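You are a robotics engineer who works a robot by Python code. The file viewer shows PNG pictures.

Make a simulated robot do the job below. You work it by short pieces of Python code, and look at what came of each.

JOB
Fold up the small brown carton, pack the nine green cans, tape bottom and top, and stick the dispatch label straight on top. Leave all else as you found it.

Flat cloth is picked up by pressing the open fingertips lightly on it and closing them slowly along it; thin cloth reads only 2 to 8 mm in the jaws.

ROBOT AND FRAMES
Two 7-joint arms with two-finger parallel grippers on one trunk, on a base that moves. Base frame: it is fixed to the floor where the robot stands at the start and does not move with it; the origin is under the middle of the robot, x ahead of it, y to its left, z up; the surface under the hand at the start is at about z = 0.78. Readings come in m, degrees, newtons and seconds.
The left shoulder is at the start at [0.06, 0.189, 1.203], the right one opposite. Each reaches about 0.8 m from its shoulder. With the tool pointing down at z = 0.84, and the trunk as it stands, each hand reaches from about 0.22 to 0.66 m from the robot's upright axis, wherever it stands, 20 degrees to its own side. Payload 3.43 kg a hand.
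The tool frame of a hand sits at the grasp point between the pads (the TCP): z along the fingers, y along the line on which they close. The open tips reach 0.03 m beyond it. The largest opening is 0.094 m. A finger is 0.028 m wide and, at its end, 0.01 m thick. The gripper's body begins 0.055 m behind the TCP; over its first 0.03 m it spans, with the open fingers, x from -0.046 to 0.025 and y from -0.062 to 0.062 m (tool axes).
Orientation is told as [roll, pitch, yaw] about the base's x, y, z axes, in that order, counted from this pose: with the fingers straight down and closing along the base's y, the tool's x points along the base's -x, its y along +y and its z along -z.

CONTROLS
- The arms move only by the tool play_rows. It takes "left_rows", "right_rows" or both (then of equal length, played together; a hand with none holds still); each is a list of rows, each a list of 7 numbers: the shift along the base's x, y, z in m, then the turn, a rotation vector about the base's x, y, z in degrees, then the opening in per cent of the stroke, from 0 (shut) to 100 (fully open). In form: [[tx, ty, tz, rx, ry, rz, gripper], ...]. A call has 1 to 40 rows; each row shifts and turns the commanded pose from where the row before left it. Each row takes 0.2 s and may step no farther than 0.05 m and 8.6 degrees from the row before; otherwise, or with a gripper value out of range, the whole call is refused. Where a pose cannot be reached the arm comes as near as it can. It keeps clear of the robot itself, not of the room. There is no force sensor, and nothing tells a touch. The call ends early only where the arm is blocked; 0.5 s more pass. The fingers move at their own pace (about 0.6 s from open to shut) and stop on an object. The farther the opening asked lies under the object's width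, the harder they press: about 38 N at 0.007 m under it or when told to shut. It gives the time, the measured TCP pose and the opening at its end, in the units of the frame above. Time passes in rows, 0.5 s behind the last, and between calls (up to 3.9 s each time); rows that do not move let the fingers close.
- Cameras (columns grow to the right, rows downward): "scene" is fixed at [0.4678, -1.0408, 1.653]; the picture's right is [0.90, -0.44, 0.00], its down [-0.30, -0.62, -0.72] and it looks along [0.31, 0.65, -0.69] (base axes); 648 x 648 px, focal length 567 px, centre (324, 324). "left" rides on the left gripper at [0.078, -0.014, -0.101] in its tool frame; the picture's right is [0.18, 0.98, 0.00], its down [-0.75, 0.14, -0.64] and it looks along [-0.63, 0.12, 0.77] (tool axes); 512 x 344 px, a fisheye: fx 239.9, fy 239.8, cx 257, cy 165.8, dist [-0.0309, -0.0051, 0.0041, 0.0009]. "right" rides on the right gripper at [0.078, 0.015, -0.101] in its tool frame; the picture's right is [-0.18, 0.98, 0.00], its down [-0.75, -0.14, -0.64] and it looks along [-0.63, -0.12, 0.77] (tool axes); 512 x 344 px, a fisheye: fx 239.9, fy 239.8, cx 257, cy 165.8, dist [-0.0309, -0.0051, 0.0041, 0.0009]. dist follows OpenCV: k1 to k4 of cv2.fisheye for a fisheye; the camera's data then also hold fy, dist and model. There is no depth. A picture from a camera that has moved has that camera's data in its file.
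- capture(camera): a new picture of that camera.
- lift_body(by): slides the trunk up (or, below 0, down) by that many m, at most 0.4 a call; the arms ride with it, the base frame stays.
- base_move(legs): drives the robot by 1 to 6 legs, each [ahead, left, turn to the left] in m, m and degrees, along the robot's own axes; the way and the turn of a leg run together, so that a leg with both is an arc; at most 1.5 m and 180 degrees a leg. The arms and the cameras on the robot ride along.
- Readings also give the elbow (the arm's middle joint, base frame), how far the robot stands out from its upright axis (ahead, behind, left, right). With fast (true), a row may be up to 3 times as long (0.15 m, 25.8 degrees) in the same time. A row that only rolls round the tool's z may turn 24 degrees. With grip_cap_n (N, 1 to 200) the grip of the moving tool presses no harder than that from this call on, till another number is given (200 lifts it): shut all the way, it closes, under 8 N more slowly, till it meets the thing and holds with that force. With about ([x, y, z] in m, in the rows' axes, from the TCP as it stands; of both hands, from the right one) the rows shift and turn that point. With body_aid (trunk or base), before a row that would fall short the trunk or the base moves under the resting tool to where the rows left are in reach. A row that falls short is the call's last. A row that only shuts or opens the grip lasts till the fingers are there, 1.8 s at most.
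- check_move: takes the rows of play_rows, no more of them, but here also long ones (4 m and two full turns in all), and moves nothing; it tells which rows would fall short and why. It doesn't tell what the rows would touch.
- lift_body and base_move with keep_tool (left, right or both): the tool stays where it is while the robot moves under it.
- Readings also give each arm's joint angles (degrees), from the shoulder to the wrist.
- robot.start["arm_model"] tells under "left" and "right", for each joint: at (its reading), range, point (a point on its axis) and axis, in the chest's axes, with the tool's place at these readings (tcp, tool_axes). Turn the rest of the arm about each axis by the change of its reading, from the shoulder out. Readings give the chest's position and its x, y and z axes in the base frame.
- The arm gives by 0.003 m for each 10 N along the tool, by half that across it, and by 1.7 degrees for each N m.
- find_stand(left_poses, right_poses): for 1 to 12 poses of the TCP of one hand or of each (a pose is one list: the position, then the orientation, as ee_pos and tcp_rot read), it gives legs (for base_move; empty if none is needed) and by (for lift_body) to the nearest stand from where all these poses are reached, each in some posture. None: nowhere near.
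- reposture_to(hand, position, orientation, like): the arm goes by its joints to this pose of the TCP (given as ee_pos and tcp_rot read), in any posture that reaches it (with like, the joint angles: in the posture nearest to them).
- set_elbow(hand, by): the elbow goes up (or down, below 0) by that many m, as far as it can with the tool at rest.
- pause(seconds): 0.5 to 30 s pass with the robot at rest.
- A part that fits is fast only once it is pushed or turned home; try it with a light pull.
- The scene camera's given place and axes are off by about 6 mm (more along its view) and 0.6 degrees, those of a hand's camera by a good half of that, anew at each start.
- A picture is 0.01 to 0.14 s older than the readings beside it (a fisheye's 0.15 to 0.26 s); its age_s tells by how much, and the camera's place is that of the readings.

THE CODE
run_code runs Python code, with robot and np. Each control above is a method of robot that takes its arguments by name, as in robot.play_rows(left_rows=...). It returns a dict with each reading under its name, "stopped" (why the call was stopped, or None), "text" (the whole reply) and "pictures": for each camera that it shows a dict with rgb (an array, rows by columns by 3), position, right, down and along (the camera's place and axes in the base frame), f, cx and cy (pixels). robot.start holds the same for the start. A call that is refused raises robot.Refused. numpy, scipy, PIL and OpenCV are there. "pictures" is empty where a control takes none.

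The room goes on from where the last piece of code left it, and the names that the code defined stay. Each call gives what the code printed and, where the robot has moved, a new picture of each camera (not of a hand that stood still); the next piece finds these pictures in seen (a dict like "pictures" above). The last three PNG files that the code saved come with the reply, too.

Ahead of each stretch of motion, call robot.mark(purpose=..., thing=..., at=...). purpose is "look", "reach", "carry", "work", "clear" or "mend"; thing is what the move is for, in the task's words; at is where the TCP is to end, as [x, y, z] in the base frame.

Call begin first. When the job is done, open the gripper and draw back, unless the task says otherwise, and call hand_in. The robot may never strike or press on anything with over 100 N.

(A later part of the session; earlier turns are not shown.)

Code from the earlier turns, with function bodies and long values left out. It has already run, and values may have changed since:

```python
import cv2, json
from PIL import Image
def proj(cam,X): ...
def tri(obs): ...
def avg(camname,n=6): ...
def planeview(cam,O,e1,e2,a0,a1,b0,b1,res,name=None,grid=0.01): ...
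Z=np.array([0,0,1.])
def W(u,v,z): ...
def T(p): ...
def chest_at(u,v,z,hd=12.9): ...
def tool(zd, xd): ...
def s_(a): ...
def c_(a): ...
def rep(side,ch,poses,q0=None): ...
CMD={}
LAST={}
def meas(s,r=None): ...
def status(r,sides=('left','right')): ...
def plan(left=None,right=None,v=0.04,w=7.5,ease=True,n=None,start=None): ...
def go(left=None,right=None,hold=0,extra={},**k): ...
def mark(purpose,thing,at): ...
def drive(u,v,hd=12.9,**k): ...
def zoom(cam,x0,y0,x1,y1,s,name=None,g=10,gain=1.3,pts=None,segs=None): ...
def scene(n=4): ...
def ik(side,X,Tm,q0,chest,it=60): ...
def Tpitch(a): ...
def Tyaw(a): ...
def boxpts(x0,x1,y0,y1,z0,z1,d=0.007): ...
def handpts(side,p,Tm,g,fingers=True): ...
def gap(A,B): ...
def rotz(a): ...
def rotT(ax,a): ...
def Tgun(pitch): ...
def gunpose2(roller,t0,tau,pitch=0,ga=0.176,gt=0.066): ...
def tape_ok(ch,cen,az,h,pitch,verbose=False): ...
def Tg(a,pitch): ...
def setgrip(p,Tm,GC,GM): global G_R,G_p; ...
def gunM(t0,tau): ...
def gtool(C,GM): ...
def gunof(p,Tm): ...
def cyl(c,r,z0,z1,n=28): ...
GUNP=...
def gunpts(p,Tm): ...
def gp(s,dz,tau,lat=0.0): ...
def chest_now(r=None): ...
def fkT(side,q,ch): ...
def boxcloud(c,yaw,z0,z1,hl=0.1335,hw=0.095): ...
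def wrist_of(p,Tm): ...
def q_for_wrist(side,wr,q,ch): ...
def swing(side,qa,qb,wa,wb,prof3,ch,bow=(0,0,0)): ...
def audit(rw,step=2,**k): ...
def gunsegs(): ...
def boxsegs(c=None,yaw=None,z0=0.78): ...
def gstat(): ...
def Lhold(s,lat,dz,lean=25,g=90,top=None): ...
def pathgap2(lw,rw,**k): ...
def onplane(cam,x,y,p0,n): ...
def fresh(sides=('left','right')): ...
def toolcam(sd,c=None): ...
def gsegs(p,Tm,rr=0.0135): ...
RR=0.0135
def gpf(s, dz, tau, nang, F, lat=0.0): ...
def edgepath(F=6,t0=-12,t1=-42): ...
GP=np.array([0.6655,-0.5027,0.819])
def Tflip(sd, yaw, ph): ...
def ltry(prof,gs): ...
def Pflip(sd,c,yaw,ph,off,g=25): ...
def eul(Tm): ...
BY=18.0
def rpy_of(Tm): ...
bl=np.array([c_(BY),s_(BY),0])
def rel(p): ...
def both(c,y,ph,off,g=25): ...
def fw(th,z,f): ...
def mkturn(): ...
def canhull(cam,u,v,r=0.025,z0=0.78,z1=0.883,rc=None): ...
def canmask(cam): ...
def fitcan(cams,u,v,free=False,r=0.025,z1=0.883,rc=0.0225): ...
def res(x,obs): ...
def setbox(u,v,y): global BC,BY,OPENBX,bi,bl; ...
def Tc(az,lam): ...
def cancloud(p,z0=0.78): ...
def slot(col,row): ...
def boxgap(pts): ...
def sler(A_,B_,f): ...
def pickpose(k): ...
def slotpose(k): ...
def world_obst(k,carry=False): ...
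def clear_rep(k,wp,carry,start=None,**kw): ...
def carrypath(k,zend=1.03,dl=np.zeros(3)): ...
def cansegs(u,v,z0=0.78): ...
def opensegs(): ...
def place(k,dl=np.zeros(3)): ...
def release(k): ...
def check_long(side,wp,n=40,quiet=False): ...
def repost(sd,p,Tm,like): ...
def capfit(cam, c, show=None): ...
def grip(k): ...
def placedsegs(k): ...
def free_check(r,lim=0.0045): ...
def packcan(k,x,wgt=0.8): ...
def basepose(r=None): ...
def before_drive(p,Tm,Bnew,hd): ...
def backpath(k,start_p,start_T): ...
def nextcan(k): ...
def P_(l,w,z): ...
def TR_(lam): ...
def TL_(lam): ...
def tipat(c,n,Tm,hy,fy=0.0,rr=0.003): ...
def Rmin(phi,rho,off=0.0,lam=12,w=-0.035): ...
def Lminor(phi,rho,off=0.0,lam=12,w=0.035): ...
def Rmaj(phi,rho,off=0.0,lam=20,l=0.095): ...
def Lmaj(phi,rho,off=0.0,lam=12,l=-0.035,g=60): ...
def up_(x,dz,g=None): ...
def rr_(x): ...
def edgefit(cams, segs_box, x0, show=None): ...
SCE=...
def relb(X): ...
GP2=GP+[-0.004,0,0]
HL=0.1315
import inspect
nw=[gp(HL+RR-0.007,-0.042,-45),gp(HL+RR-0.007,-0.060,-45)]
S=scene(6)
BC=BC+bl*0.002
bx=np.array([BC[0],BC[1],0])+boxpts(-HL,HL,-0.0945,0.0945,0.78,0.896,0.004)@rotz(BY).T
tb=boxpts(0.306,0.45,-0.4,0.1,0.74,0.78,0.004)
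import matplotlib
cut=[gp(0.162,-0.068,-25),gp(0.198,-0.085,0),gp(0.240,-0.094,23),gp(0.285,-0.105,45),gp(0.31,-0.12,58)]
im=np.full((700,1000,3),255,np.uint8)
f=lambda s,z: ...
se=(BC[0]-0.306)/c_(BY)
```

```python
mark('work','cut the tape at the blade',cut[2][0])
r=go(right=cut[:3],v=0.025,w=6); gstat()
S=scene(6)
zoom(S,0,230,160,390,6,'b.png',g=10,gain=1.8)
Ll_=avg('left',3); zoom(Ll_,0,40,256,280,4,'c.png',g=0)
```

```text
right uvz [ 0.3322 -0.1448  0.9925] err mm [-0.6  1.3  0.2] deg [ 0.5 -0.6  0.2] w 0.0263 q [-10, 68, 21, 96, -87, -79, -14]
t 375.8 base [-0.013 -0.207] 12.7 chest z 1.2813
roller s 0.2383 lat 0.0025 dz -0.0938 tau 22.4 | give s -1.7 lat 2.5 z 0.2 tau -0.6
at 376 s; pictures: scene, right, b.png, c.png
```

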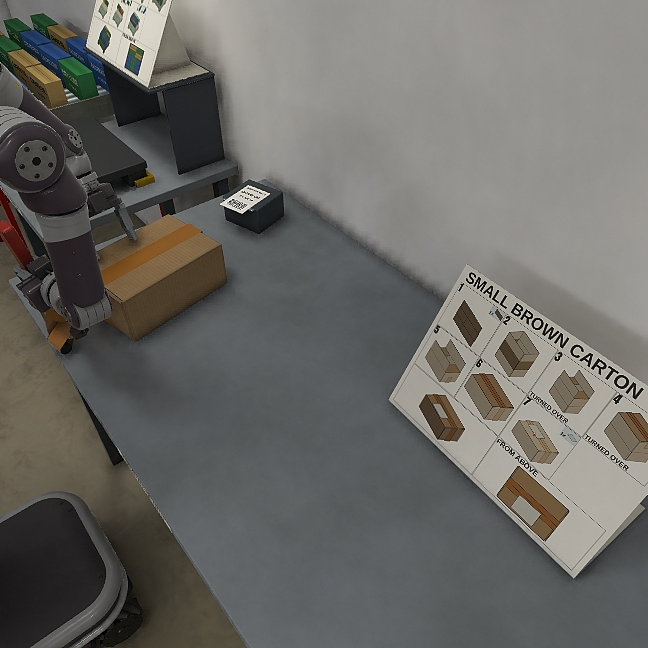

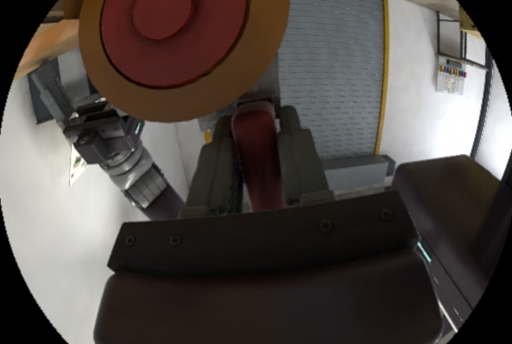

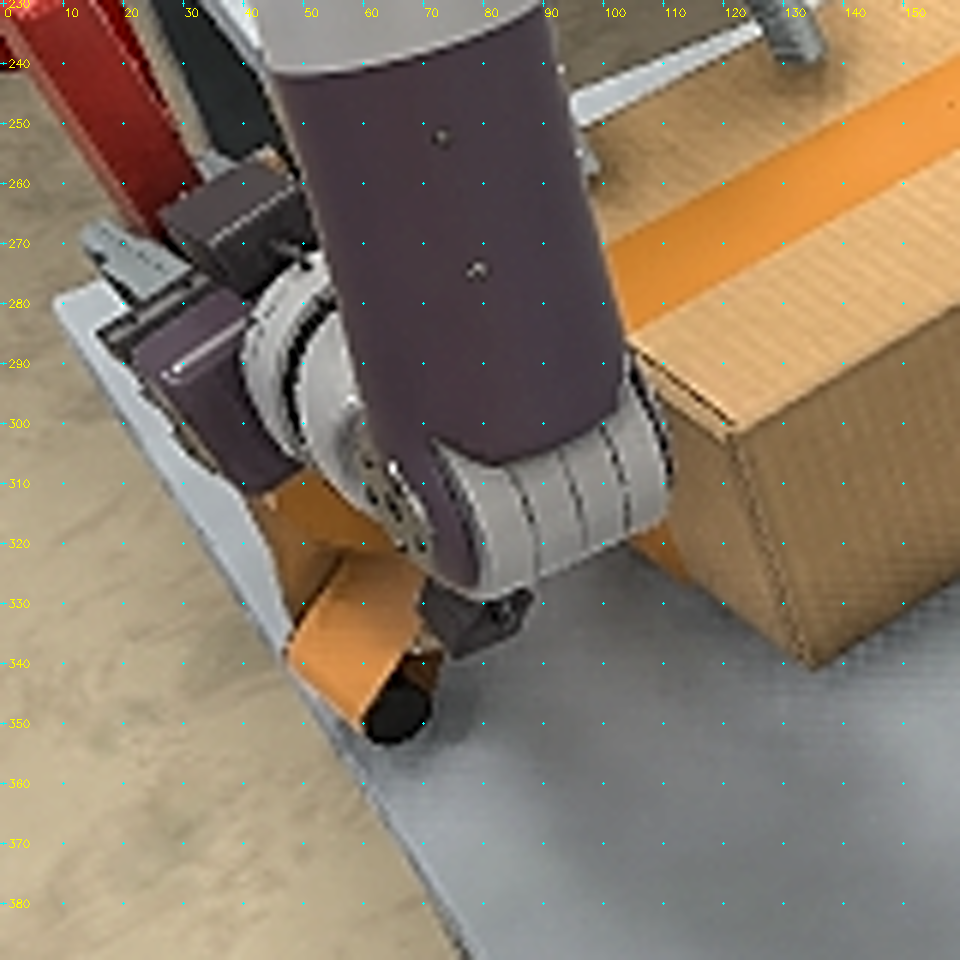

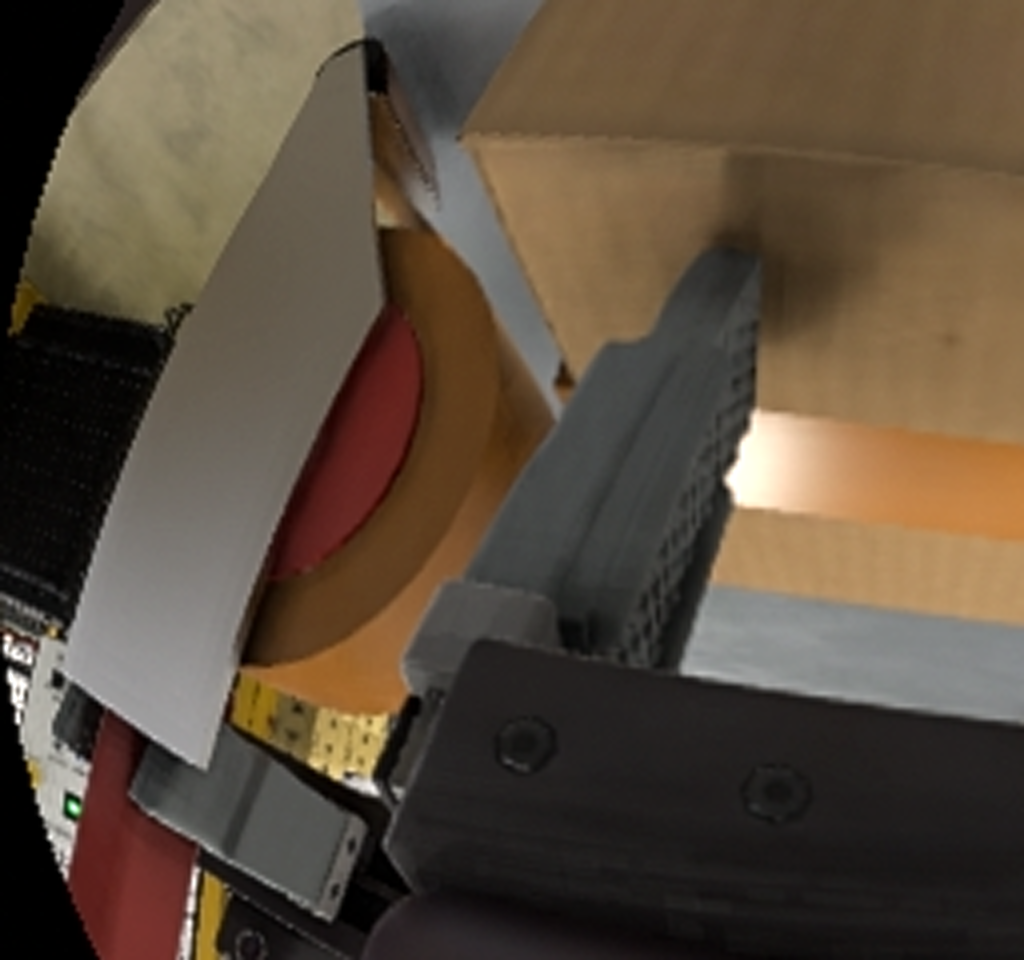

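```python
cen=np.array([0.87,-0.01,0.855])
ims=[]
for nm in ['S','L44','R53','R54','R55','R58','R59','L52']:
    c=globals()[nm]; uv=proj(c,W(*cen)); d=np.linalg.norm(np.array(c['position'])-W(*cen)); h=int(c['f']*0.12/d)
    x0=int(max(0,uv[0]-h)); y0=int(max(0,uv[1]-h)); 
    pad=np.zeros((c['rgb'].shape[0]+400,c['rgb'].shape[1]+400,3),np.uint8); pad[200:-200,200:-200]=c['rgb']
    x0=int(uv[0]-h)+200; y0=int(uv[1]-h)+200
    im=cv2.resize(pad[y0:y0+2*h,x0:x0+2*h],(400,400),interpolation=cv2.INTER_CUBIC); cv2.putText(im,nm,(5,20),0,0.7,(255,255,0),2); ims.append(im)
    print(nm,np.round(T(c['position']),3),np.round(uv),round(d,2),h)
Image.fromarray(np.vstack([np.hstack(ims[:4]),np.hstack(ims[4:])])).save('a.png')
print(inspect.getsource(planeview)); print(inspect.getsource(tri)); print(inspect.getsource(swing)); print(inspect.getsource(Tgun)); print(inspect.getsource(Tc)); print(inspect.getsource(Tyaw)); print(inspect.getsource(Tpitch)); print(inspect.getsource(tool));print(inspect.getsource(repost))
```

```text
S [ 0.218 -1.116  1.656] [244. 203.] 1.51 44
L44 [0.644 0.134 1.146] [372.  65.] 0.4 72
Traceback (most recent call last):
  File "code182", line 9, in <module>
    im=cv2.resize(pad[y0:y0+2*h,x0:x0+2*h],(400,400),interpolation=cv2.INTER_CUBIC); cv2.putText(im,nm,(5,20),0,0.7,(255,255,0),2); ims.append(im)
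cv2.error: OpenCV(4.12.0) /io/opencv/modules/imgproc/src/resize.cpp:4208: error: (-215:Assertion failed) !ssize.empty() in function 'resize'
at 376 s; pictures: none, as the robot has not moved
```

```python
cams={k:v for k,v in globals().items() if isinstance(v,dict) and 'rgb' in v and 'position' in v}
for k,c in cams.items():
    uv=proj(c,W(*cen)); d=np.linalg.norm(np.array(c['position'])-W(*cen)); hh,ww=c['rgb'].shape[:2]
    if d<0.7 and 10<uv[0]<ww-10 and 10<uv[1]<hh-10: print(k,np.round(T(c['position']),3),np.round(uv),round(d,2))
```

```text
L0 [0.449 0.221 1.17 ] [165. 221.] 0.57
Ro [ 0.454 -0.162  1.096] [ 43. 190.] 0.5
L1 [0.456 0.202 1.173] [131. 200.] 0.56
R1 [ 0.326 -0.193  1.133] [367. 247.] 0.64
L2 [0.528 0.214 0.96 ] [445. 261.] 0.42
R2 [ 0.527 -0.448  0.974] [140. 304.] 0.57
L3 [0.527 0.195 0.912] [462. 283.] 0.4
R3 [ 0.528 -0.418  0.981] [132. 299.] 0.55
L4 [0.528 0.204 0.907] [458. 279.] 0.41
L5 [0.527 0.21  0.907] [456. 282.] 0.41
R6 [ 0.528 -0.151  1.112] [ 87. 215.] 0.45
R8 [ 0.526 -0.354  1.06 ] [124. 256.] 0.53
L9 [0.242 0.058 0.8  ] [257.  33.] 0.63
R11 [ 0.456 -0.237  1.18 ] [389. 197.] 0.57
R12 [ 0.606 -0.167  1.148] [122. 147.] 0.42
R15 [ 0.509 -0.201  1.167] [ 99. 161.] 0.51
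R16 [ 0.522 -0.204  1.056] [ 79. 203.] 0.45
R17 [ 0.503 -0.206  1.156] [ 96. 168.] 0.51
L19 [ 0.5   -0.173  1.115] [ 31. 114.] 0.48
R19 [ 0.558 -0.383  1.124] [141. 145.] 0.56
L20 [ 0.501 -0.176  1.115] [ 29. 112.] 0.48
R20 [ 0.479 -0.271  1.134] [356. 138.] 0.55
L21 [ 0.5   -0.177  1.113] [ 29. 112.] 0.48
R21 [ 0.468 -0.27   1.137] [356. 143.] 0.56
L22 [ 0.495 -0.178  1.141] [ 39. 105.] 0.5
R22 [ 0.467 -0.271  1.138] [352. 143.] 0.56
L23 [ 0.481 -0.176  1.15 ] [ 37. 100.] 0.52
R23 [ 0.467 -0.254  1.141] [363. 154.] 0.55
L24 [ 0.481 -0.176  1.15 ] [ 37. 100.] 0.52
R24 [ 0.466 -0.255  1.142] [363. 152.] 0.55
L25 [ 0.497 -0.183  1.112] [ 30. 115.] 0.48
R25 [ 0.466 -0.273  1.137] [351. 147.] 0.56
L26 [ 0.496 -0.181  1.111] [ 30. 116.] 0.48
L27 [ 0.496 -0.181  1.111] [ 30. 115.] 0.48
R27 [ 0.502 -0.275  1.209] [287. 170.] 0.57
L28 [ 0.496 -0.181  1.112] [ 30. 115.] 0.48
L29 [ 0.497 -0.183  1.112] [ 30. 115.] 0.49
L30 [ 0.358 -0.028  1.219] [221. 220.] 0.63
R30 [ 0.533 -0.215  1.1  ] [200. 213.] 0.46
L31 [ 0.378 -0.144  1.117] [235. 259.] 0.57
R31 [ 0.535 -0.224  1.099] [205. 214.] 0.47
L32 [ 0.38  -0.149  1.114] [245. 261.] 0.57
L35 [ 0.379 -0.15   1.114] [246. 261.] 0.57
L37 [ 0.378 -0.15   1.116] [245. 261.] 0.57
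L40 [0.43  0.055 1.074] [477. 126.] 0.5
L41 [0.433 0.055 1.073] [476. 125.] 0.49
Ll_ [0.479 0.08  0.985] [490. 161.] 0.42
L42 [0.434 0.056 1.074] [476. 125.] 0.49
La [0.434 0.055 1.073] [476. 124.] 0.49
Lb [0.434 0.054 1.074] [476. 123.] 0.49
Lc [0.434 0.054 1.074] [475. 123.] 0.49
Ld [0.434 0.054 1.074] [475. 123.] 0.49
Le [0.434 0.054 1.074] [475. 124.] 0.49
Lf [0.435 0.056 1.074] [474. 124.] 0.49
Lg [0.435 0.056 1.074] [474. 125.] 0.49
Lh [0.435 0.056 1.074] [474. 125.] 0.49
L43 [0.416 0.184 1.145] [422. 127.] 0.57
L44 [0.644 0.134 1.146] [372.  65.] 0.4
cam [0.416 0.184 1.145] [422. 127.] 0.57
R48 [ 0.503 -0.335  0.922] [322. 233.] 0.49
L48 [0.431 0.109 0.92 ] [184. 266.] 0.46
R49 [ 0.513 -0.396  1.02 ] [277. 225.] 0.55
L49 [0.422 0.167 1.018] [235. 251.] 0.51
Rg [ 0.372 -0.453  0.94 ] [199. 277.] 0.67
L52 [0.479 0.241 1.02 ] [272. 155.] 0.49
R55 [ 0.698 -0.216  1.131] [145. 114.] 0.39
L55 [0.427 0.189 1.018] [237. 242.] 0.51
R56 [ 0.606 -0.228  1.011] [ 77. 185.] 0.38
L56 [0.403 0.021 1.068] [497. 141.] 0.51
L57 [0.487 0.033 1.007] [498. 159.] 0.41
R58 [ 0.604 -0.238  0.993] [ 72. 162.] 0.38
R59 [ 0.602 -0.237  0.992] [ 71. 163.] 0.38
at 376 s; pictures: none, as the robot has not moved
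```

```python
def crop(c,cen,half,size=480,nm=''):
    uv=proj(c,W(*cen)); d=np.linalg.norm(np.array(c['position'])-W(*cen)); h=int(c['f']*half/d)
    x0=int(uv[0]-h); y0=int(uv[1]-h); s=size/(2*h)
    M=np.float32([[s,0,-s*x0+0.5*s-0.5],[0,s,-s*y0+0.5*s-0.5]]); im=cv2.warpAffine(c['rgb'],M,(size,size),flags=cv2.INTER_CUBIC)
    for x in range((x0//10+1)*10,x0+2*h,10):
        cx=int((x-x0+0.5)*s); cv2.line(im,(cx,0),(cx,5),(0,255,255),1)
        if x%20==0: cv2.putText(im,str(x),(cx-8,16),0,0.35,(255,255,0),1)
    for y in range((y0//10+1)*10,y0+2*h,10):
        cy=int((y-y0+0.5)*s); cv2.line(im,(0,cy),(5,cy),(0,255,255),1)
        if y%20==0: cv2.putText(im,str(y),(7,cy+4),0,0.35,(255,255,0),1)
    cv2.putText(im,nm,(5,size-8),0,0.6,(255,0,255),2); return im,(x0,y0,s)
nms=['S','L44','R55','R58','R12','L52','L2','R48','L48']
ims=[crop(cams[n],cen,0.11,440,n)[0] for n in nms]
Image.fromarray(np.vstack([np.hstack(ims[i:i+3]) for i in (0,3,6)])).save('a.png')
```

```text
at 376 s; pictures: a.png
```

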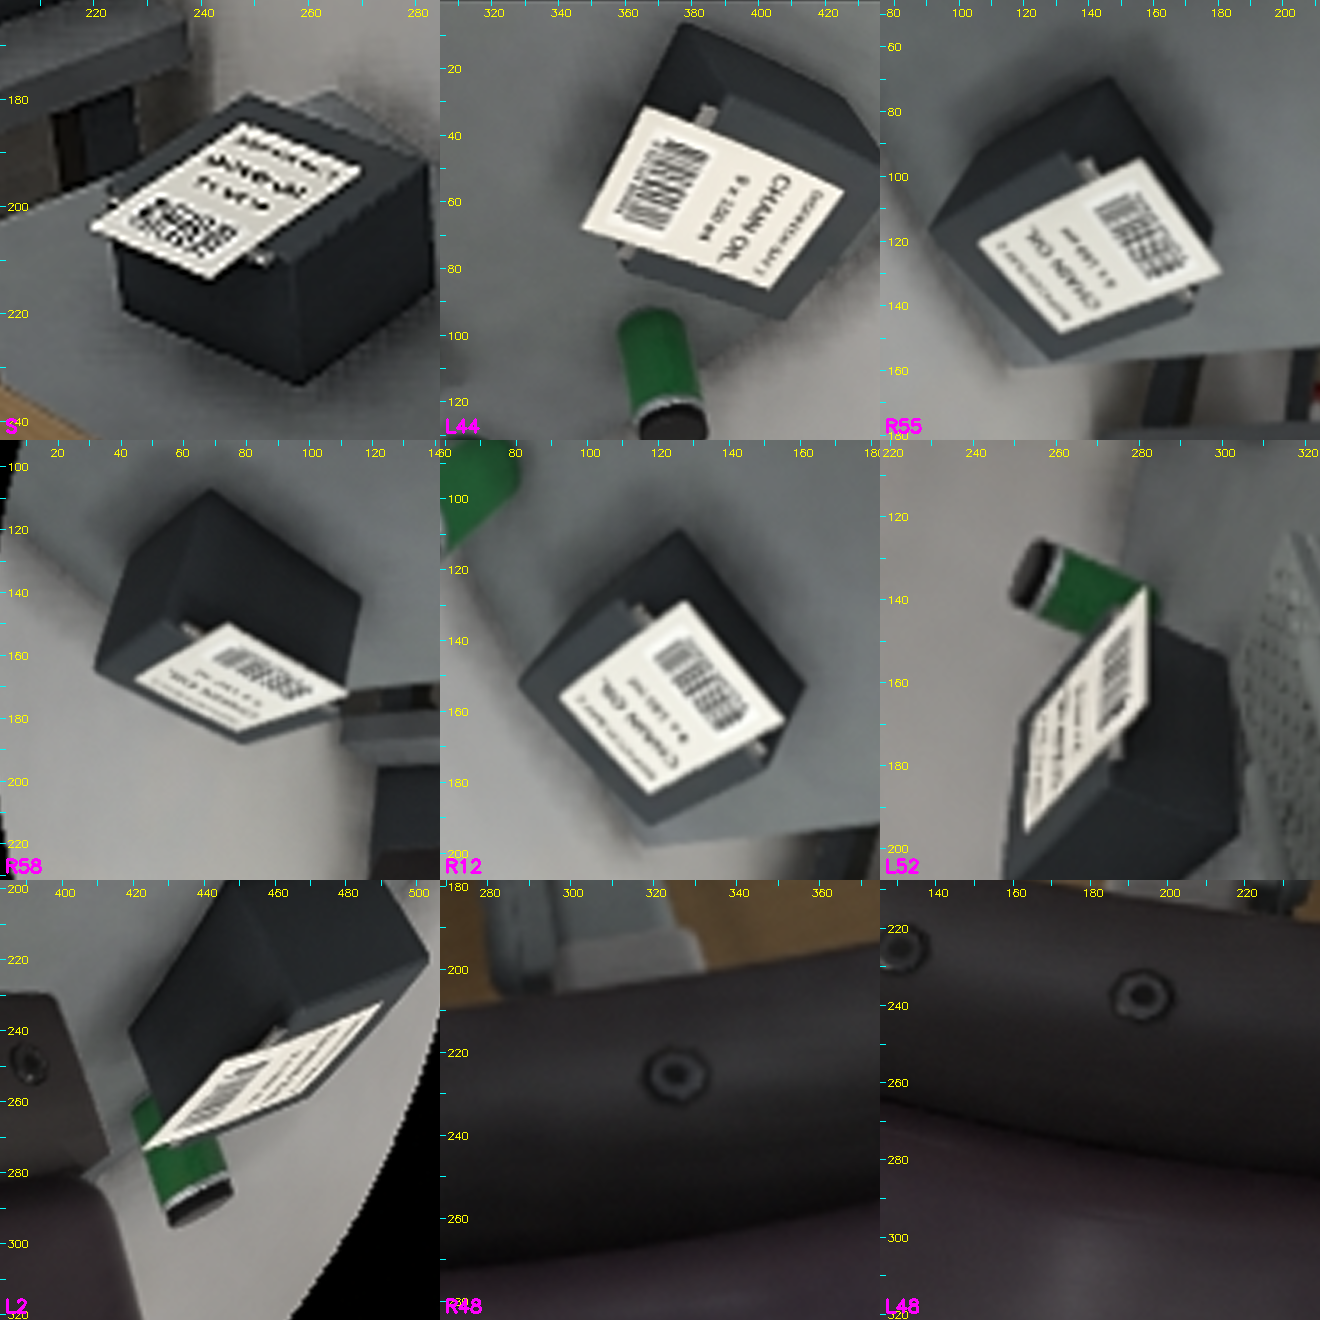

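```python
def quad(c,cen,half=0.11,thr=None,size=660):
    uv=proj(c,W(*cen)); d=np.linalg.norm(np.array(c['position'])-W(*cen)); h=int(c['f']*half/d)
    x0=int(uv[0]-h); y0=int(uv[1]-h); s=size/(2*h)
    M=np.float32([[s,0,-s*x0+0.5*s-0.5],[0,s,-s*y0+0.5*s-0.5]]); im=cv2.warpAffine(c['rgb'],M,(size,size),flags=cv2.INTER_CUBIC).astype(float).mean(2)
    hi=np.percentile(im,99); t=thr or 0.72*hi
    m=np.uint8(im>t); cs,_=cv2.findContours(m,cv2.RETR_EXTERNAL,cv2.CHAIN_APPROX_NONE)
    cs=[k for k in cs if cv2.contourArea(k)>3000]; k=min(cs,key=lambda k:np.linalg.norm(k[:,0].mean(0)-size/2)); hull=cv2.convexHull(k)
    for e in np.arange(2,60,1.):
        a=cv2.approxPolyDP(hull,e,True)
        if len(a)<=4: break
    a=a[:,0].astype(float); k=k[:,0].astype(float); Ls=[]
    for i in range(4):
        p,q=a[i],a[(i+1)%4]; dd=(q-p)/np.linalg.norm(q-p); n=np.array([-dd[1],dd[0]]); tt=(k-p)@dd/np.linalg.norm(q-p)
        sel=k[(abs((k-p)@n)<8)&(tt>0.1)&(tt<0.9)]; vx,vy,px,py=cv2.fitLine(np.float32(sel),cv2.DIST_HUBER,0,0.01,0.01).ravel(); Ls.append(np.cross([px,py,1],[px+vx,py+vy,1]))
    out=[]
    for i in range(4):
        x=np.cross(Ls[i-1],Ls[i]); x=x[:2]/x[2]; out.append((x+0.5)/s-0.5+[x0,y0])
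    return np.array(out)
g0=[(0.83,0.02,0.853),(0.85,-0.05,0.853),(0.95,-0.02,0.853),(0.93,0.05,0.853)]
obs=[[] for _ in range(4)]
for n in ['S','L44','R55','R58','R12','L52','L2']:
    c=cams[n]
    try: q=quad(c,cen)
    except Exception as e: print(n,'fail',e); continue
    from scipy.optimize import linear_sum_assignment as lsa
    pr=np.array([proj(c,W(*g)) for g in g0]); pr+=q.mean(0)-pr.mean(0); i,j=lsa(((pr[:,None]-q[None])**2).sum(2))
    print(n,np.round(q[j],1).tolist())
    for a in range(4): obs[a].append((c,*q[j[a]]))
LC=[]
for o in obs:
    X,res=tri(o); LC.append(T(X)); print(np.round(T(X),4),[r.tolist() for r in res])
LC=np.array(LC); print([round(np.linalg.norm(LC[i]-LC[i-1]),4) for i in range(4)])
```

```text
S [[219.2, 203.7], [241.3, 213.0], [269.7, 193.3], [248.0, 184.6]]
L44 [[366.8, 31.2], [347.3, 67.8], [403.5, 85.6], [426.4, 56.5]]
R55 [[181.3, 129.7], [155.6, 94.9], [105.4, 120.3], [130.9, 148.1]]
R58 [[112.8, 172.5], [73.8, 150.5], [44.0, 167.8], [76.7, 184.0]]
R12 [[155.2, 162.7], [127.1, 129.2], [91.9, 155.7], [117.2, 183.1]]
L52 [[281.3, 164.8], [281.3, 136.5], [254.8, 169.1], [252.0, 195.9]]
L2 [[444.8, 250.1], [421.6, 274.8], [467.4, 257.7], [489.9, 233.0]]
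[0.8192 0.0326 0.8554] [[-0.6, -0.7], [-1.8, 0.6], [-0.1, 1.0], [-0.9, -0.7], [0.0, -0.7], [-0.5, -0.4], [0.8, -2.3]]
[ 0.8393 -0.0409  0.8557] [[-0.4, -0.6], [-1.4, 0.8], [0.2, 0.9], [-0.6, -0.6], [0.1, -0.9], [-0.4, 0.0], [0.7, -1.7]]
[ 0.95   -0.0095  0.856 ] [[-0.4, -0.9], [-0.8, 0.9], [-0.2, 1.1], [-0.4, -0.6], [0.1, -0.6], [0.3, -0.3], [0.2, -1.5]]
[0.9297 0.0636 0.856 ] [[-0.6, -0.8], [-1.2, 0.7], [-0.1, 1.1], [-0.5, -0.5], [-0.1, -0.6], [0.3, -0.4], [0.5, -2.0]]
[np.float64(0.1148), np.float64(0.0762), np.float64(0.115), np.float64(0.0758)]
at 376 s; pictures: none, as the robot has not moved
```

```python
LA=15.7; la=np.array([c_(LA),s_(LA),0]); li=np.array([-s_(LA),c_(LA),0]); LN=(LC[0]+LC[1])/2; LN[2]=0.8557
def lab(p): d=np.array(p)-LN; return np.round([d@la,d@li,p[2]],4)
def px(nm,x,y):
    c=cams[nm]; _,(x0,y0,s)=crop(c,cen,0.11,440); i=nms.index(nm); return (c,(x-440*(i%3))/s+x0-0.5,(y-440*(i//3))/s+y0-0.5)
for nm,o in [('bar right end',[px('S',262,259),px('L44',626,252),px('R55',1086,162),px('R12',641,609),px('R58',186,627)]),
             ('bar left end',[px('L44',709,108),px('R55',1189,300),px('R12',761,752),px('L52',1117,752)]),
             ('top front right',[px('S',292,264),px('L44',629,274),px('R55',1064,153),px('R12',624,599),px('R58',168,620)]),
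             ('top front left',[px('L44',727,94),px('R55',1189,314),px('R12',766,768),px('L52',1110,783)]),
             ('bottom front right',[px('S',301,385),px('R55',1110,77),px('R12',679,529),px('R58',211,490)])]:
    X,res=tri(o); print(nm,lab(T(X)),[r.tolist() for r in res])
ims=[planeview(cams[n],W(*LN)-0.004*Z,W(*-li),W(*la),-0.08,0.08,-0.03,0.15,0.0004,grid=0.02) for n in ('L44','R55','R12')]
Image.fromarray(np.hstack(ims)).save('a.png')
zoom(S,400,380,620,560,5,'b.png',g=0,gain=1.2)
```

```text
bar right end [ 0.0293 -0.0464  0.8513] [[-0.2, -0.2], [-0.7, -0.4], [-0.5, 1.6], [-0.4, -0.3], [-0.3, -1.3]]
bar left end [0.0278 0.0485 0.8536] [[-1.2, -0.0], [0.0, 0.4], [-0.2, -0.6], [-0.7, 0.9]]
top front right [ 0.0358 -0.0567  0.851 ] [[-1.0, -0.8], [-0.8, -2.1], [-0.4, 0.9], [-1.3, -0.5], [-1.6, -1.3]]
top front left [0.0347 0.0588 0.8518] [[-0.1, -0.1], [0.2, 0.4], [-0.2, -0.6], [-0.2, 0.1]]
bottom front right [ 0.0362 -0.0572  0.7799] [[-0.3, -0.4], [-0.5, 0.8], [0.7, -0.4], [-0.6, -1.1]]
at 376 s; pictures: a.png, b.png
```

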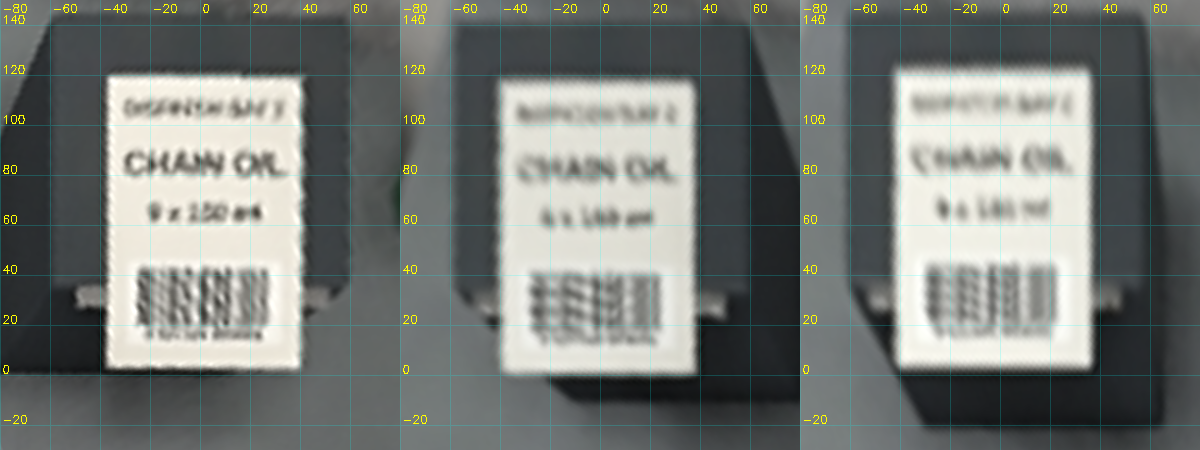

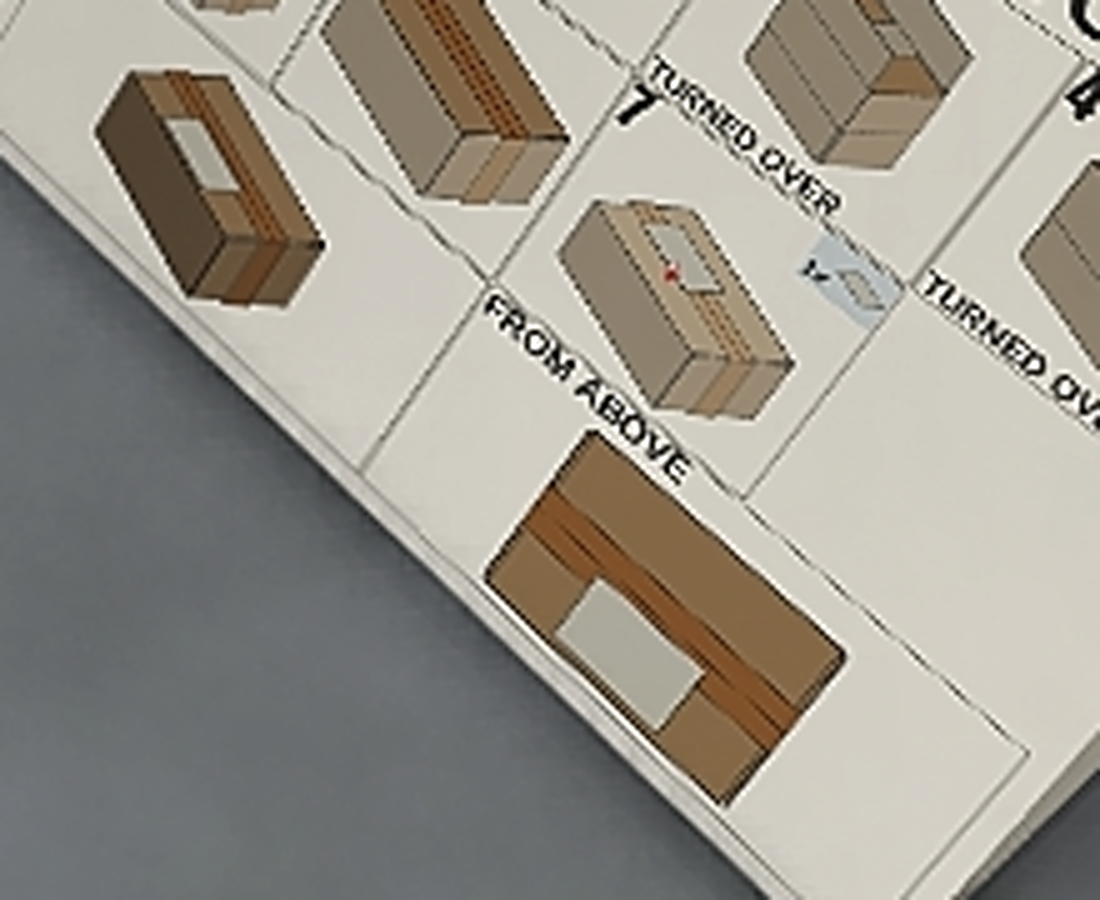

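```python
def Tpin(az,pitch=0,roll=0):
    zd=np.array([c_(az)*c_(pitch),s_(az)*c_(pitch),-s_(pitch)]); return tool(zd,(s_(az),-c_(az),0))
def pinch(az,a=0.0095,b=-0.022):
    Tm=Tpin(az); tip=LN+la*a+li*b; return tip-T(Tm[:,2])*0.03,Tm
qR=np.array(LAST['r']['right_joint angles']); qL=np.array(LAST['r']['left_joint angles'])
print(qR,qL,GP,GP2)
for (ub,vb,zc) in [(0.26,-0.19,1.18),(0.30,-0.19,1.2),(0.33,-0.19,1.24),(0.36,-0.19,1.28)]:
    ch=chest_at(ub,vb,zc); print('stand',ub,vb,zc)
    q=np.array([-10,40,20,100,-140,-40,60.])
    q=rep('right',ch,[('above gun',GP2+0.12*Z,Tgun(12)),('gun',GP2,Tgun(12))],q)
    for az in (75,85,95):
        p,Tm=pinch(az); rep('right',ch,[('pinch%d'%az,p,Tm)],np.array([-10,70,0,50,-95,-70,80.]))
```

```text
[ -9.5  68.5  21.1  96.  -87.3 -78.8 -13.5] [   9.5   57.5   31.8   61.5 -136.2  -38.4   51.2] [ 0.6655 -0.5027  0.819 ] [ 0.6615 -0.5027  0.819 ]
stand 0.26 -0.19 1.18
  right above gun [  25.   31.   21.  111. -135.  -14.  -99.] 0.0 0.0
  right gun [  25.   36.   52.   81. -113.  -11. -122.] 0.0 0.0
  right pinch75 [-16. 106.   5.  30. -65. -72. -56.] 0.0 0.0
  right pinch85 [-14. 113.  -7.  32. -75. -76. -49.] 19.9 1.4
  right pinch95 [-13. 116. -10.  25. -84. -81. -41.] 41.7 3.6
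stand 0.3 -0.19 1.2
  right above gun [  29.   18.   44.  104. -126.  -13. -112.] 0.0 0.0
  right gun [  29.   27.   74.   69. -111.  -11. -127.] 0.0 0.0
  right pinch75 [-17.  98.  19.  34. -61. -75. -65.] 0.0 0.0
  right pinch85 [-15. 119.  -6.  24. -75. -77. -49.] 0.0 0.0
  right pinch95 [-14. 130. -16.  11. -85. -81. -36.] 28.4 1.5
stand 0.33 -0.19 1.24
  right above gun [  31.    9.   69.   90. -121.  -12. -120.] 0.0 0.0
  right gun [  32.   28.   87.   57. -104.  -11. -137.] 0.0 0.0
  right pinch75 [-18. 105.  17.  33. -59. -77. -68.] 0.0 0.0
  right pinch85 [-16. 129. -11.  20. -74. -76. -50.] 0.1 0.0
  right pinch95 [-15. 119.  -7.  31. -82. -82. -53.] 28.6 1.9
stand 0.36 -0.19 1.28
  right above gun [  35.    7.   84.   80. -110.  -12. -135.] 0.0 0.0
  right gun [  35.   35.   94.   47.  -91.  -11. -155.] 0.0 0.0
  right pinch75 [-20. 115.  12.  31. -58. -77. -71.] 0.0 0.0
  right pinch85 [-17. 136. -13.  20. -72. -77. -54.] 5.3 0.2
  right pinch95 [-15. 127.  -9.  26. -81. -82. -55.] 30.1 1.7
at 376 s; pictures: none, as the robot has not moved
```

```python
ST=(0.34,-0.19); ch=chest_now()
pc,Tcar=before_drive(GP2+0.115*Z,Tgun(12),ST,12.9); print(pc)
qb,e1,e2=ik('right',W(*pc),Tcar,np.array([31,9,69,90,-121,-12,-120.]),ch); print(qb.round(0),e1,e2)
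p0,T0,_=CMD['right']
rw=[(p0+np.array([-0.012,-0.015,0.07]),sler(T0,Tcar,0.04),0),
    (np.array([0.305,-0.27,1.085]),sler(T0,Tcar,0.3),0),
    (np.array([0.30,-0.42,1.04]),sler(T0,Tcar,0.68),0),
    (pc,Tcar,0)]
pl,Tl,gl=CMD['left']; b0,h0=basepose()
TLw=rotz(9.6)@rotT((1,0,0),-22)@Tyaw(-90); pLw=b0+np.array([0.40,0.265,1.02])
lw=[(pl+np.array([-0.005,0.012,0.03]),Tl,88),(pl*0.6+pLw*0.4+0.015*Z,sler(Tl,TLw,0.4),80),(pl*0.25+pLw*0.75+0.01*Z,sler(Tl,TLw,0.75),74),(pLw,TLw,70)]
check_long('right',rw); check_long('left',lw)
tb2=boxpts(0.306,0.7,-0.7,0.1,0.776,0.78,0.006)
rows,po=plan(lw,rw,v=0.04,w=7.5); q=qR.copy()
for (p,Tm,g),(p2,T2,g2) in zip(po['right'],po['left']):
    A=np.vstack([gunpts(p,Tm),handpts('right',p,Tm,28)]); q,e1,e2=ik('right',W(*p),Tm,q,ch)
    print(p.round(2),'box %d table %d left %d'%(1e3*gap(bx,A),1e3*gap(tb2,A),1e3*gap(handpts('left',p2,T2,g2),A)),'umin %.2f'%A[:,0].min(),q.round(0),round(e1,1))
```

```text
[ 0.30772112 -0.52060738  0.934     ]
[  33.   12.   81.   79. -109.  -11. -134.] 1.5435232749976336e-05 1.1413702916306957e-05
every row is in reach  | waypoint rows 
every row is in reach  | waypoint rows 
[ 0.33 -0.15  1.02] box 23 table 34 left 61 umin 0.28 [ -9.  64.  21. 100. -88. -78. -13.] 0.0
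[ 0.32 -0.16  1.06] box 54 table 72 left 77 umin 0.27 [ -8.  55.  22. 106. -91. -76. -13.] 0.0
[ 0.32 -0.17  1.07] box 67 table 84 left 91 umin 0.27 [ -6.  50.  23. 108. -96. -74. -14.] 0.0
[ 0.31 -0.19  1.08] box 76 table 92 left 111 umin 0.26 [  -4.   46.   23.  109. -102.  -70.  -15.] 0.0
[ 0.31 -0.22  1.08] box 78 table 99 left 135 umin 0.25 [  -1.   42.   23.  110. -110.  -67.  -17.] 0.0
[ 0.31 -0.24  1.08] box 79 table 106 left 162 umin 0.24 [   3.   40.   23.  111. -117.  -64.  -19.] 0.0
[ 0.31 -0.27  1.08] box 82 table 113 left 186 umin 0.23 [   5.   38.   22.  112. -123.  -62.  -21.] 0.0
[ 0.3  -0.29  1.08] box 92 table 119 left 208 umin 0.22 [   7.   36.   21.  112. -129.  -59.  -24.] 0.0
[ 0.3  -0.32  1.08] box 108 table 124 left 229 umin 0.21 [   9.   35.   20.  113. -134.  -56.  -27.] 0.0
[ 0.3  -0.34  1.07] box 122 table 128 left 249 umin 0.20 [  11.   34.   19.  115. -138.  -52.  -31.] 0.0
[ 0.3  -0.36  1.07] box 131 table 132 left 269 umin 0.19 [  13.   34.   18.  116. -142.  -47.  -36.] 0.0
[ 0.3  -0.38  1.06] box 141 table 136 left 289 umin 0.19 [  15.   34.   17.  118. -144.  -42.  -41.] 0.0
[ 0.3  -0.4   1.05] box 149 table 140 left 309 umin 0.19 [  17.   34.   16.  120. -146.  -37.  -47.] 0.0
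[ 0.3  -0.42  1.04] box 158 table 144 left 328 umin 0.19 [  19.   35.   15.  122. -147.  -31.  -54.] 0.0
[ 0.3  -0.44  1.03] box 165 table 145 left 347 umin 0.19 [  21.   36.   14.  124. -144.  -24.  -64.] 0.0
[ 0.3  -0.46  1.01] box 171 table 144 left 366 umin 0.19 [  23.   38.   14.  125. -136.  -17.  -80.] 0.0
[ 0.3  -0.48  0.99] box 177 table 139 left 386 umin 0.19 [  26.   37.   23.  121. -119.  -12. -105.] 0.0
[ 0.3  -0.5   0.97] box 185 table 132 left 405 umin 0.20 [  28.   25.   47.  105. -110.  -11. -121.] 0.0
[ 0.31 -0.51  0.95] box 194 table 122 left 422 umin 0.20 [  31.   15.   71.   87. -110.  -11. -129.] 0.0
[ 0.31 -0.52  0.93] box 200 table 114 left 430 umin 0.21 [  33.   12.   80.   79. -108.  -11. -134.] 0.0
at 376 s; pictures: scene
```

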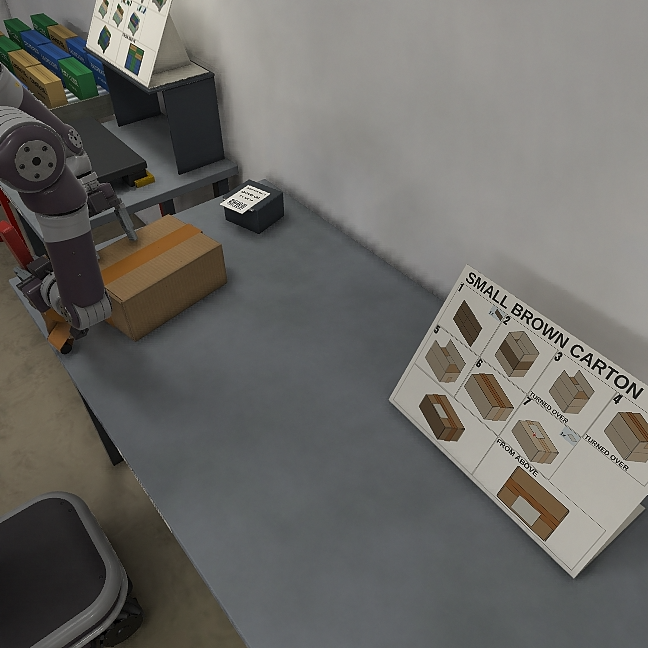

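```python
mark('carry','tape gun back to its place',pc)
r=go(left=lw,right=rw,v=0.04,w=7.5)
S=scene(6)
zoom(S,60,195,240,355,6,'b.png',g=0,gain=1.5)
print(edgefit([S],[SCE],(BC[0],BC[1],BY)),BC,BY)
```

```text
left uvz [0.3889 0.058  1.0231] err mm [ 1.6 -0.2  3.1] deg [-0.4 -0.4 -0.4] w 0.0664 q [25, 26, 42, 91, -140, -35, 38]
right uvz [ 0.3068 -0.5221  0.9326] err mm [-0.9 -1.5 -1.4] deg [-0.5  0.2  0.6] w 0.0263 q [33, 10, 83, 77, -114, -11, -129]
t 381.4 base [-0.013 -0.207] 12.7 chest z 1.2805
[ 0.55945311 -0.09886036  9.57518162] [ 0.55897199 -0.09816646  0.897     ] 9.6
at 381 s; pictures: scene, right, left, b.png
```

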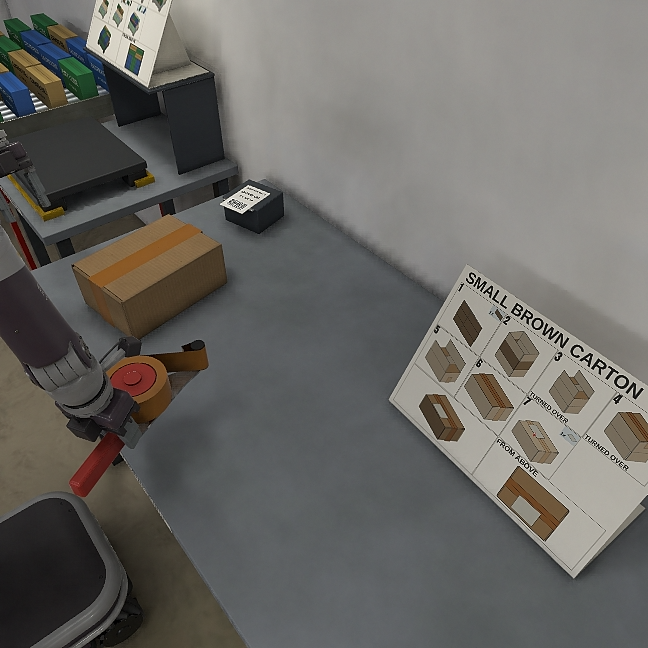

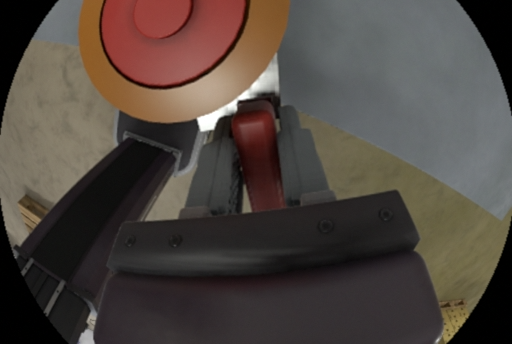

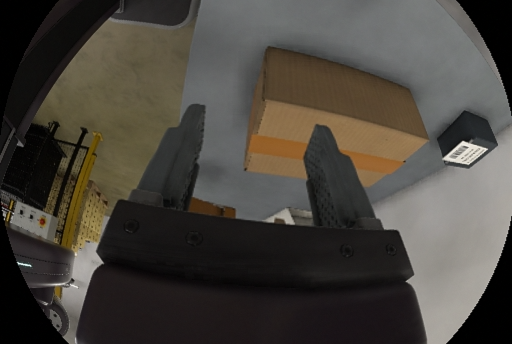

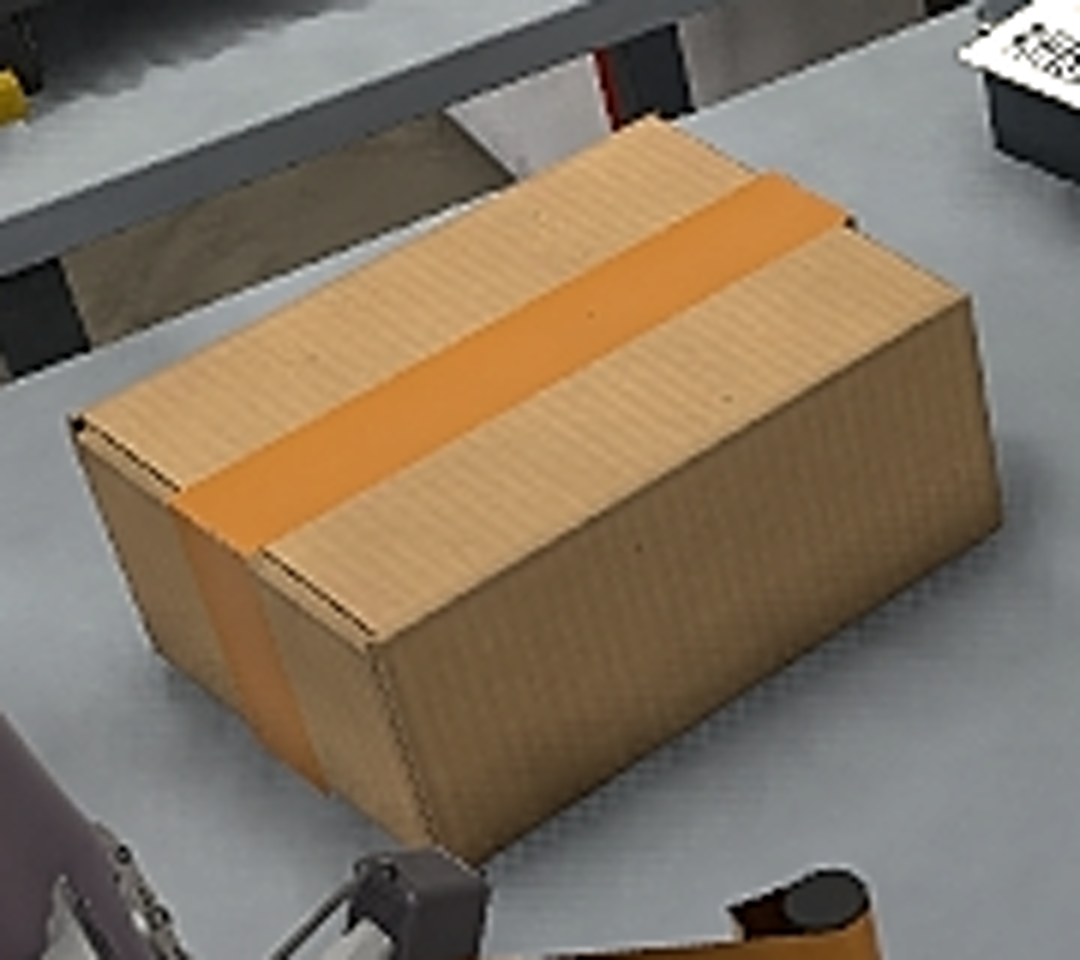

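```python
def ride(r):
    # carry the commanded poses along with the base
    b0,h0=basepose(); b1,h1=basepose(r); Rz=rotz(h1-h0)
    for s in CMD: CMD[s]=[b1+Rz@(CMD[s][0]-b0),Rz@CMD[s][1],CMD[s][2]]
mark('carry','tape gun back to its place',GP2+0.115*Z)
r=drive(*ST,12.9); ride(r); status(r)
S=scene(6); L70=avg('left',4)
zoom(S,150,180,450,440,3,'b.png',g=0,gain=1.3,segs=gsegs(GP2,Tgun(12)))
zoom(L70,0,0,512,344,2,'c.png',g=0,gain=1.3)
```

```text
left uvz [0.7445 0.0783 1.0217] err mm [ 3.1 -2.3  1.7] deg [-0.4 -0.3 -0.6] w 0.0664 q [25, 26, 42, 91, -140, -35, 38]
right uvz [ 0.6668 -0.5008  0.9331] err mm [-4.  -1.4 -0.9] deg [-0.4  0.3  0.3] w 0.0263 q [33, 10, 83, 77, -114, -11, -129]
t 384.3 base [ 0.346 -0.191] 13.6 chest z 1.281
at 384 s; pictures: scene, right, left, b.png, c.png
```

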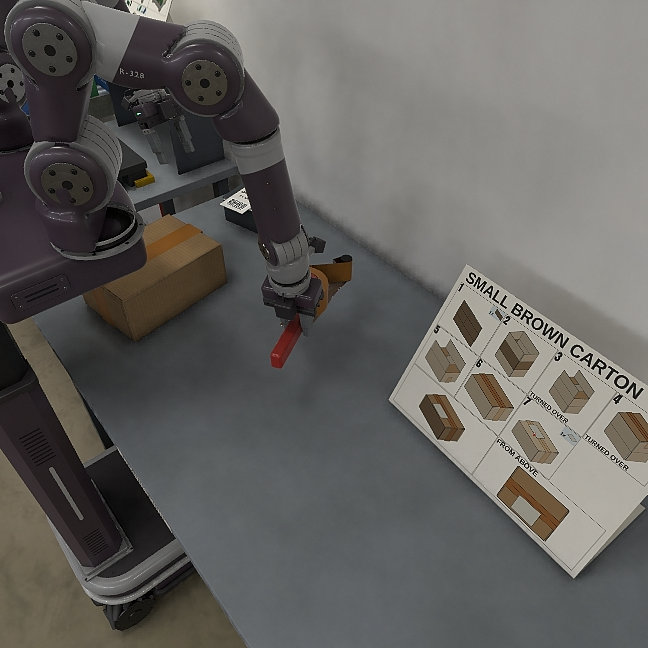

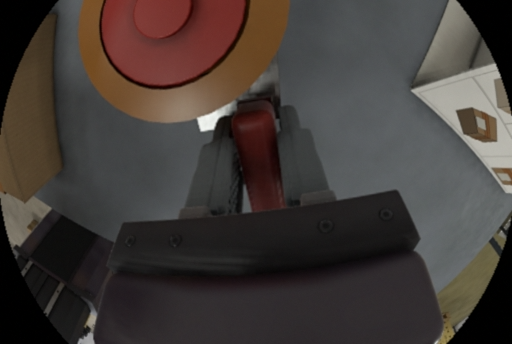

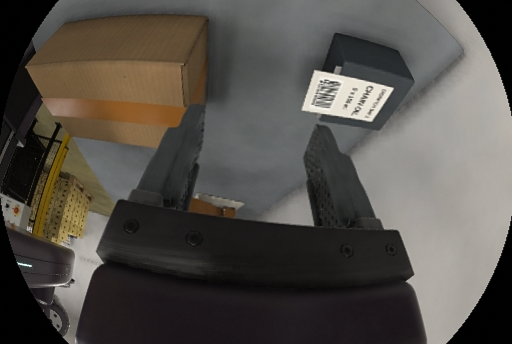

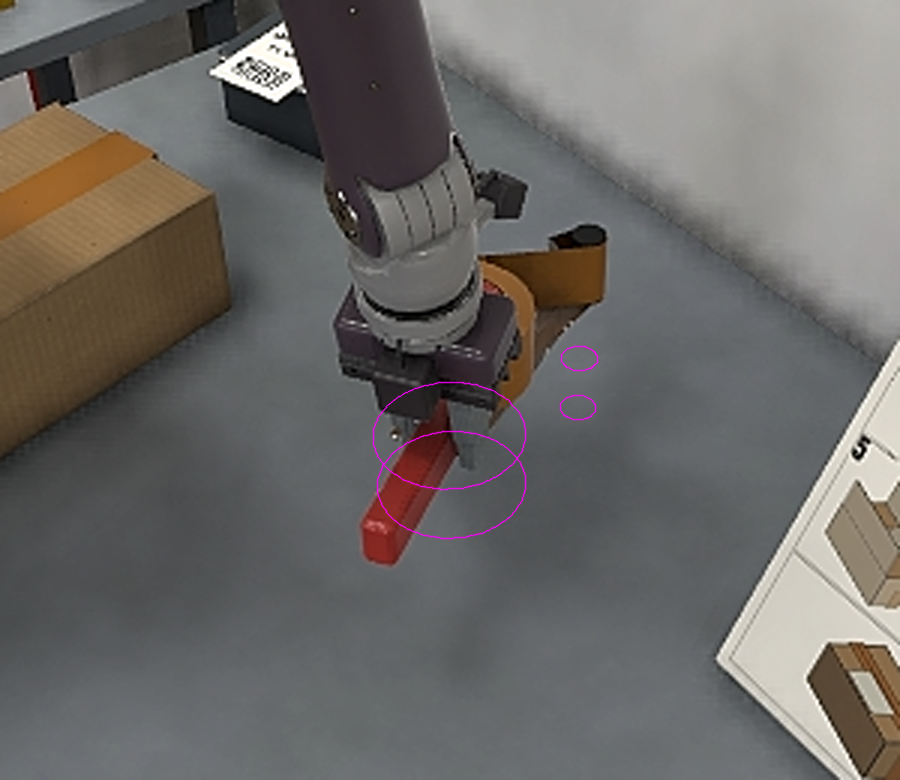

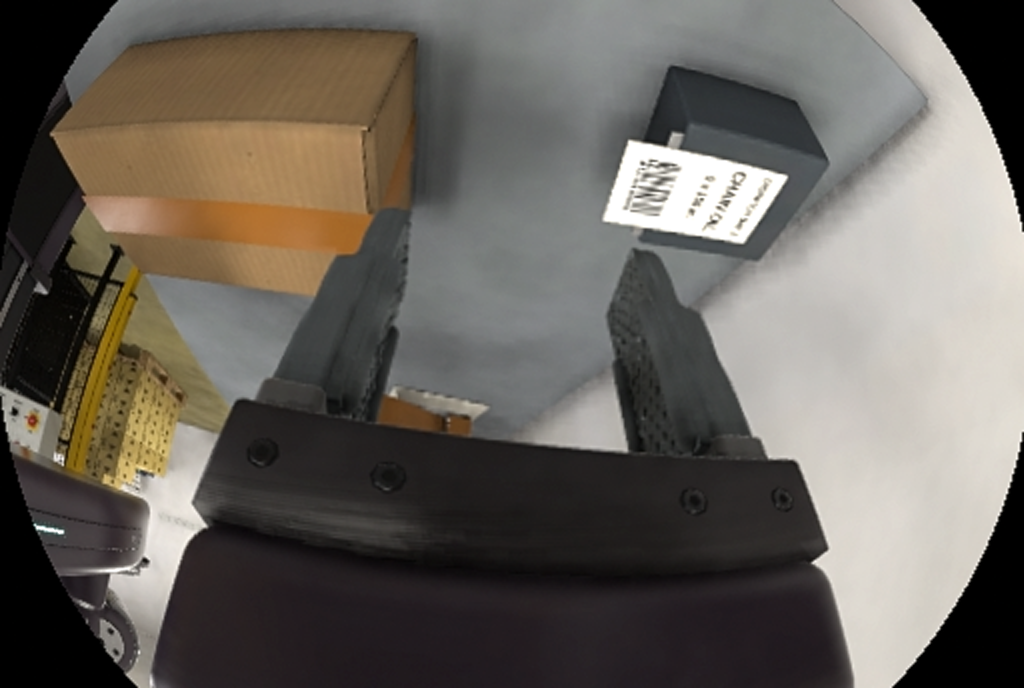

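```python
zoom(L70,160,10,240,130,8,'c.png',g=0,gain=1.8)
CMD['right'][0]=CMD['right'][0]+np.array([-0.002,-0.001,-0.0005])
dn=[(GP2+0.02*Z,Tgun(12),0),(GP2+0.0008*Z,Tgun(12),0)]
check_long('right',dn)
mark('carry','tape gun back to its place',GP2)
r=go(right=dn,v=0.024)
ok=abs(meas('right')[0][2]-GP2[2])<0.006; print(ok)
if ok:
    mark('clear','tape gun',GP2)
    r=go(right=[(None,None,50)],n=1)
S=scene(6)
zoom(S,220,230,400,410,5,'b.png',g=0,gain=1.3,segs=gsegs(GP2,Tgun(12)))
```

```text
every row is in reach  | waypoint rows 
right uvz [ 0.6582 -0.5028  0.8215] err mm [-3.3 -0.1  1.7] deg [ 0.  -0.4  0.3] w 0.0263 q [35, 33, 96, 44, -100, -11, -145]
t 385.9 base [ 0.345 -0.191] 13.6 chest z 1.2773
True
right uvz [ 0.6568 -0.502   0.821 ] err mm [-4.7  0.7  1.2] deg [-0.3  0.1  0.2] w 0.0471 q [34, 34, 95, 45, -100, -11, -144]
t 386.7 base [ 0.345 -0.191] 13.6 chest z 1.2772
at 387 s; pictures: scene, right, c.png, b.png
```

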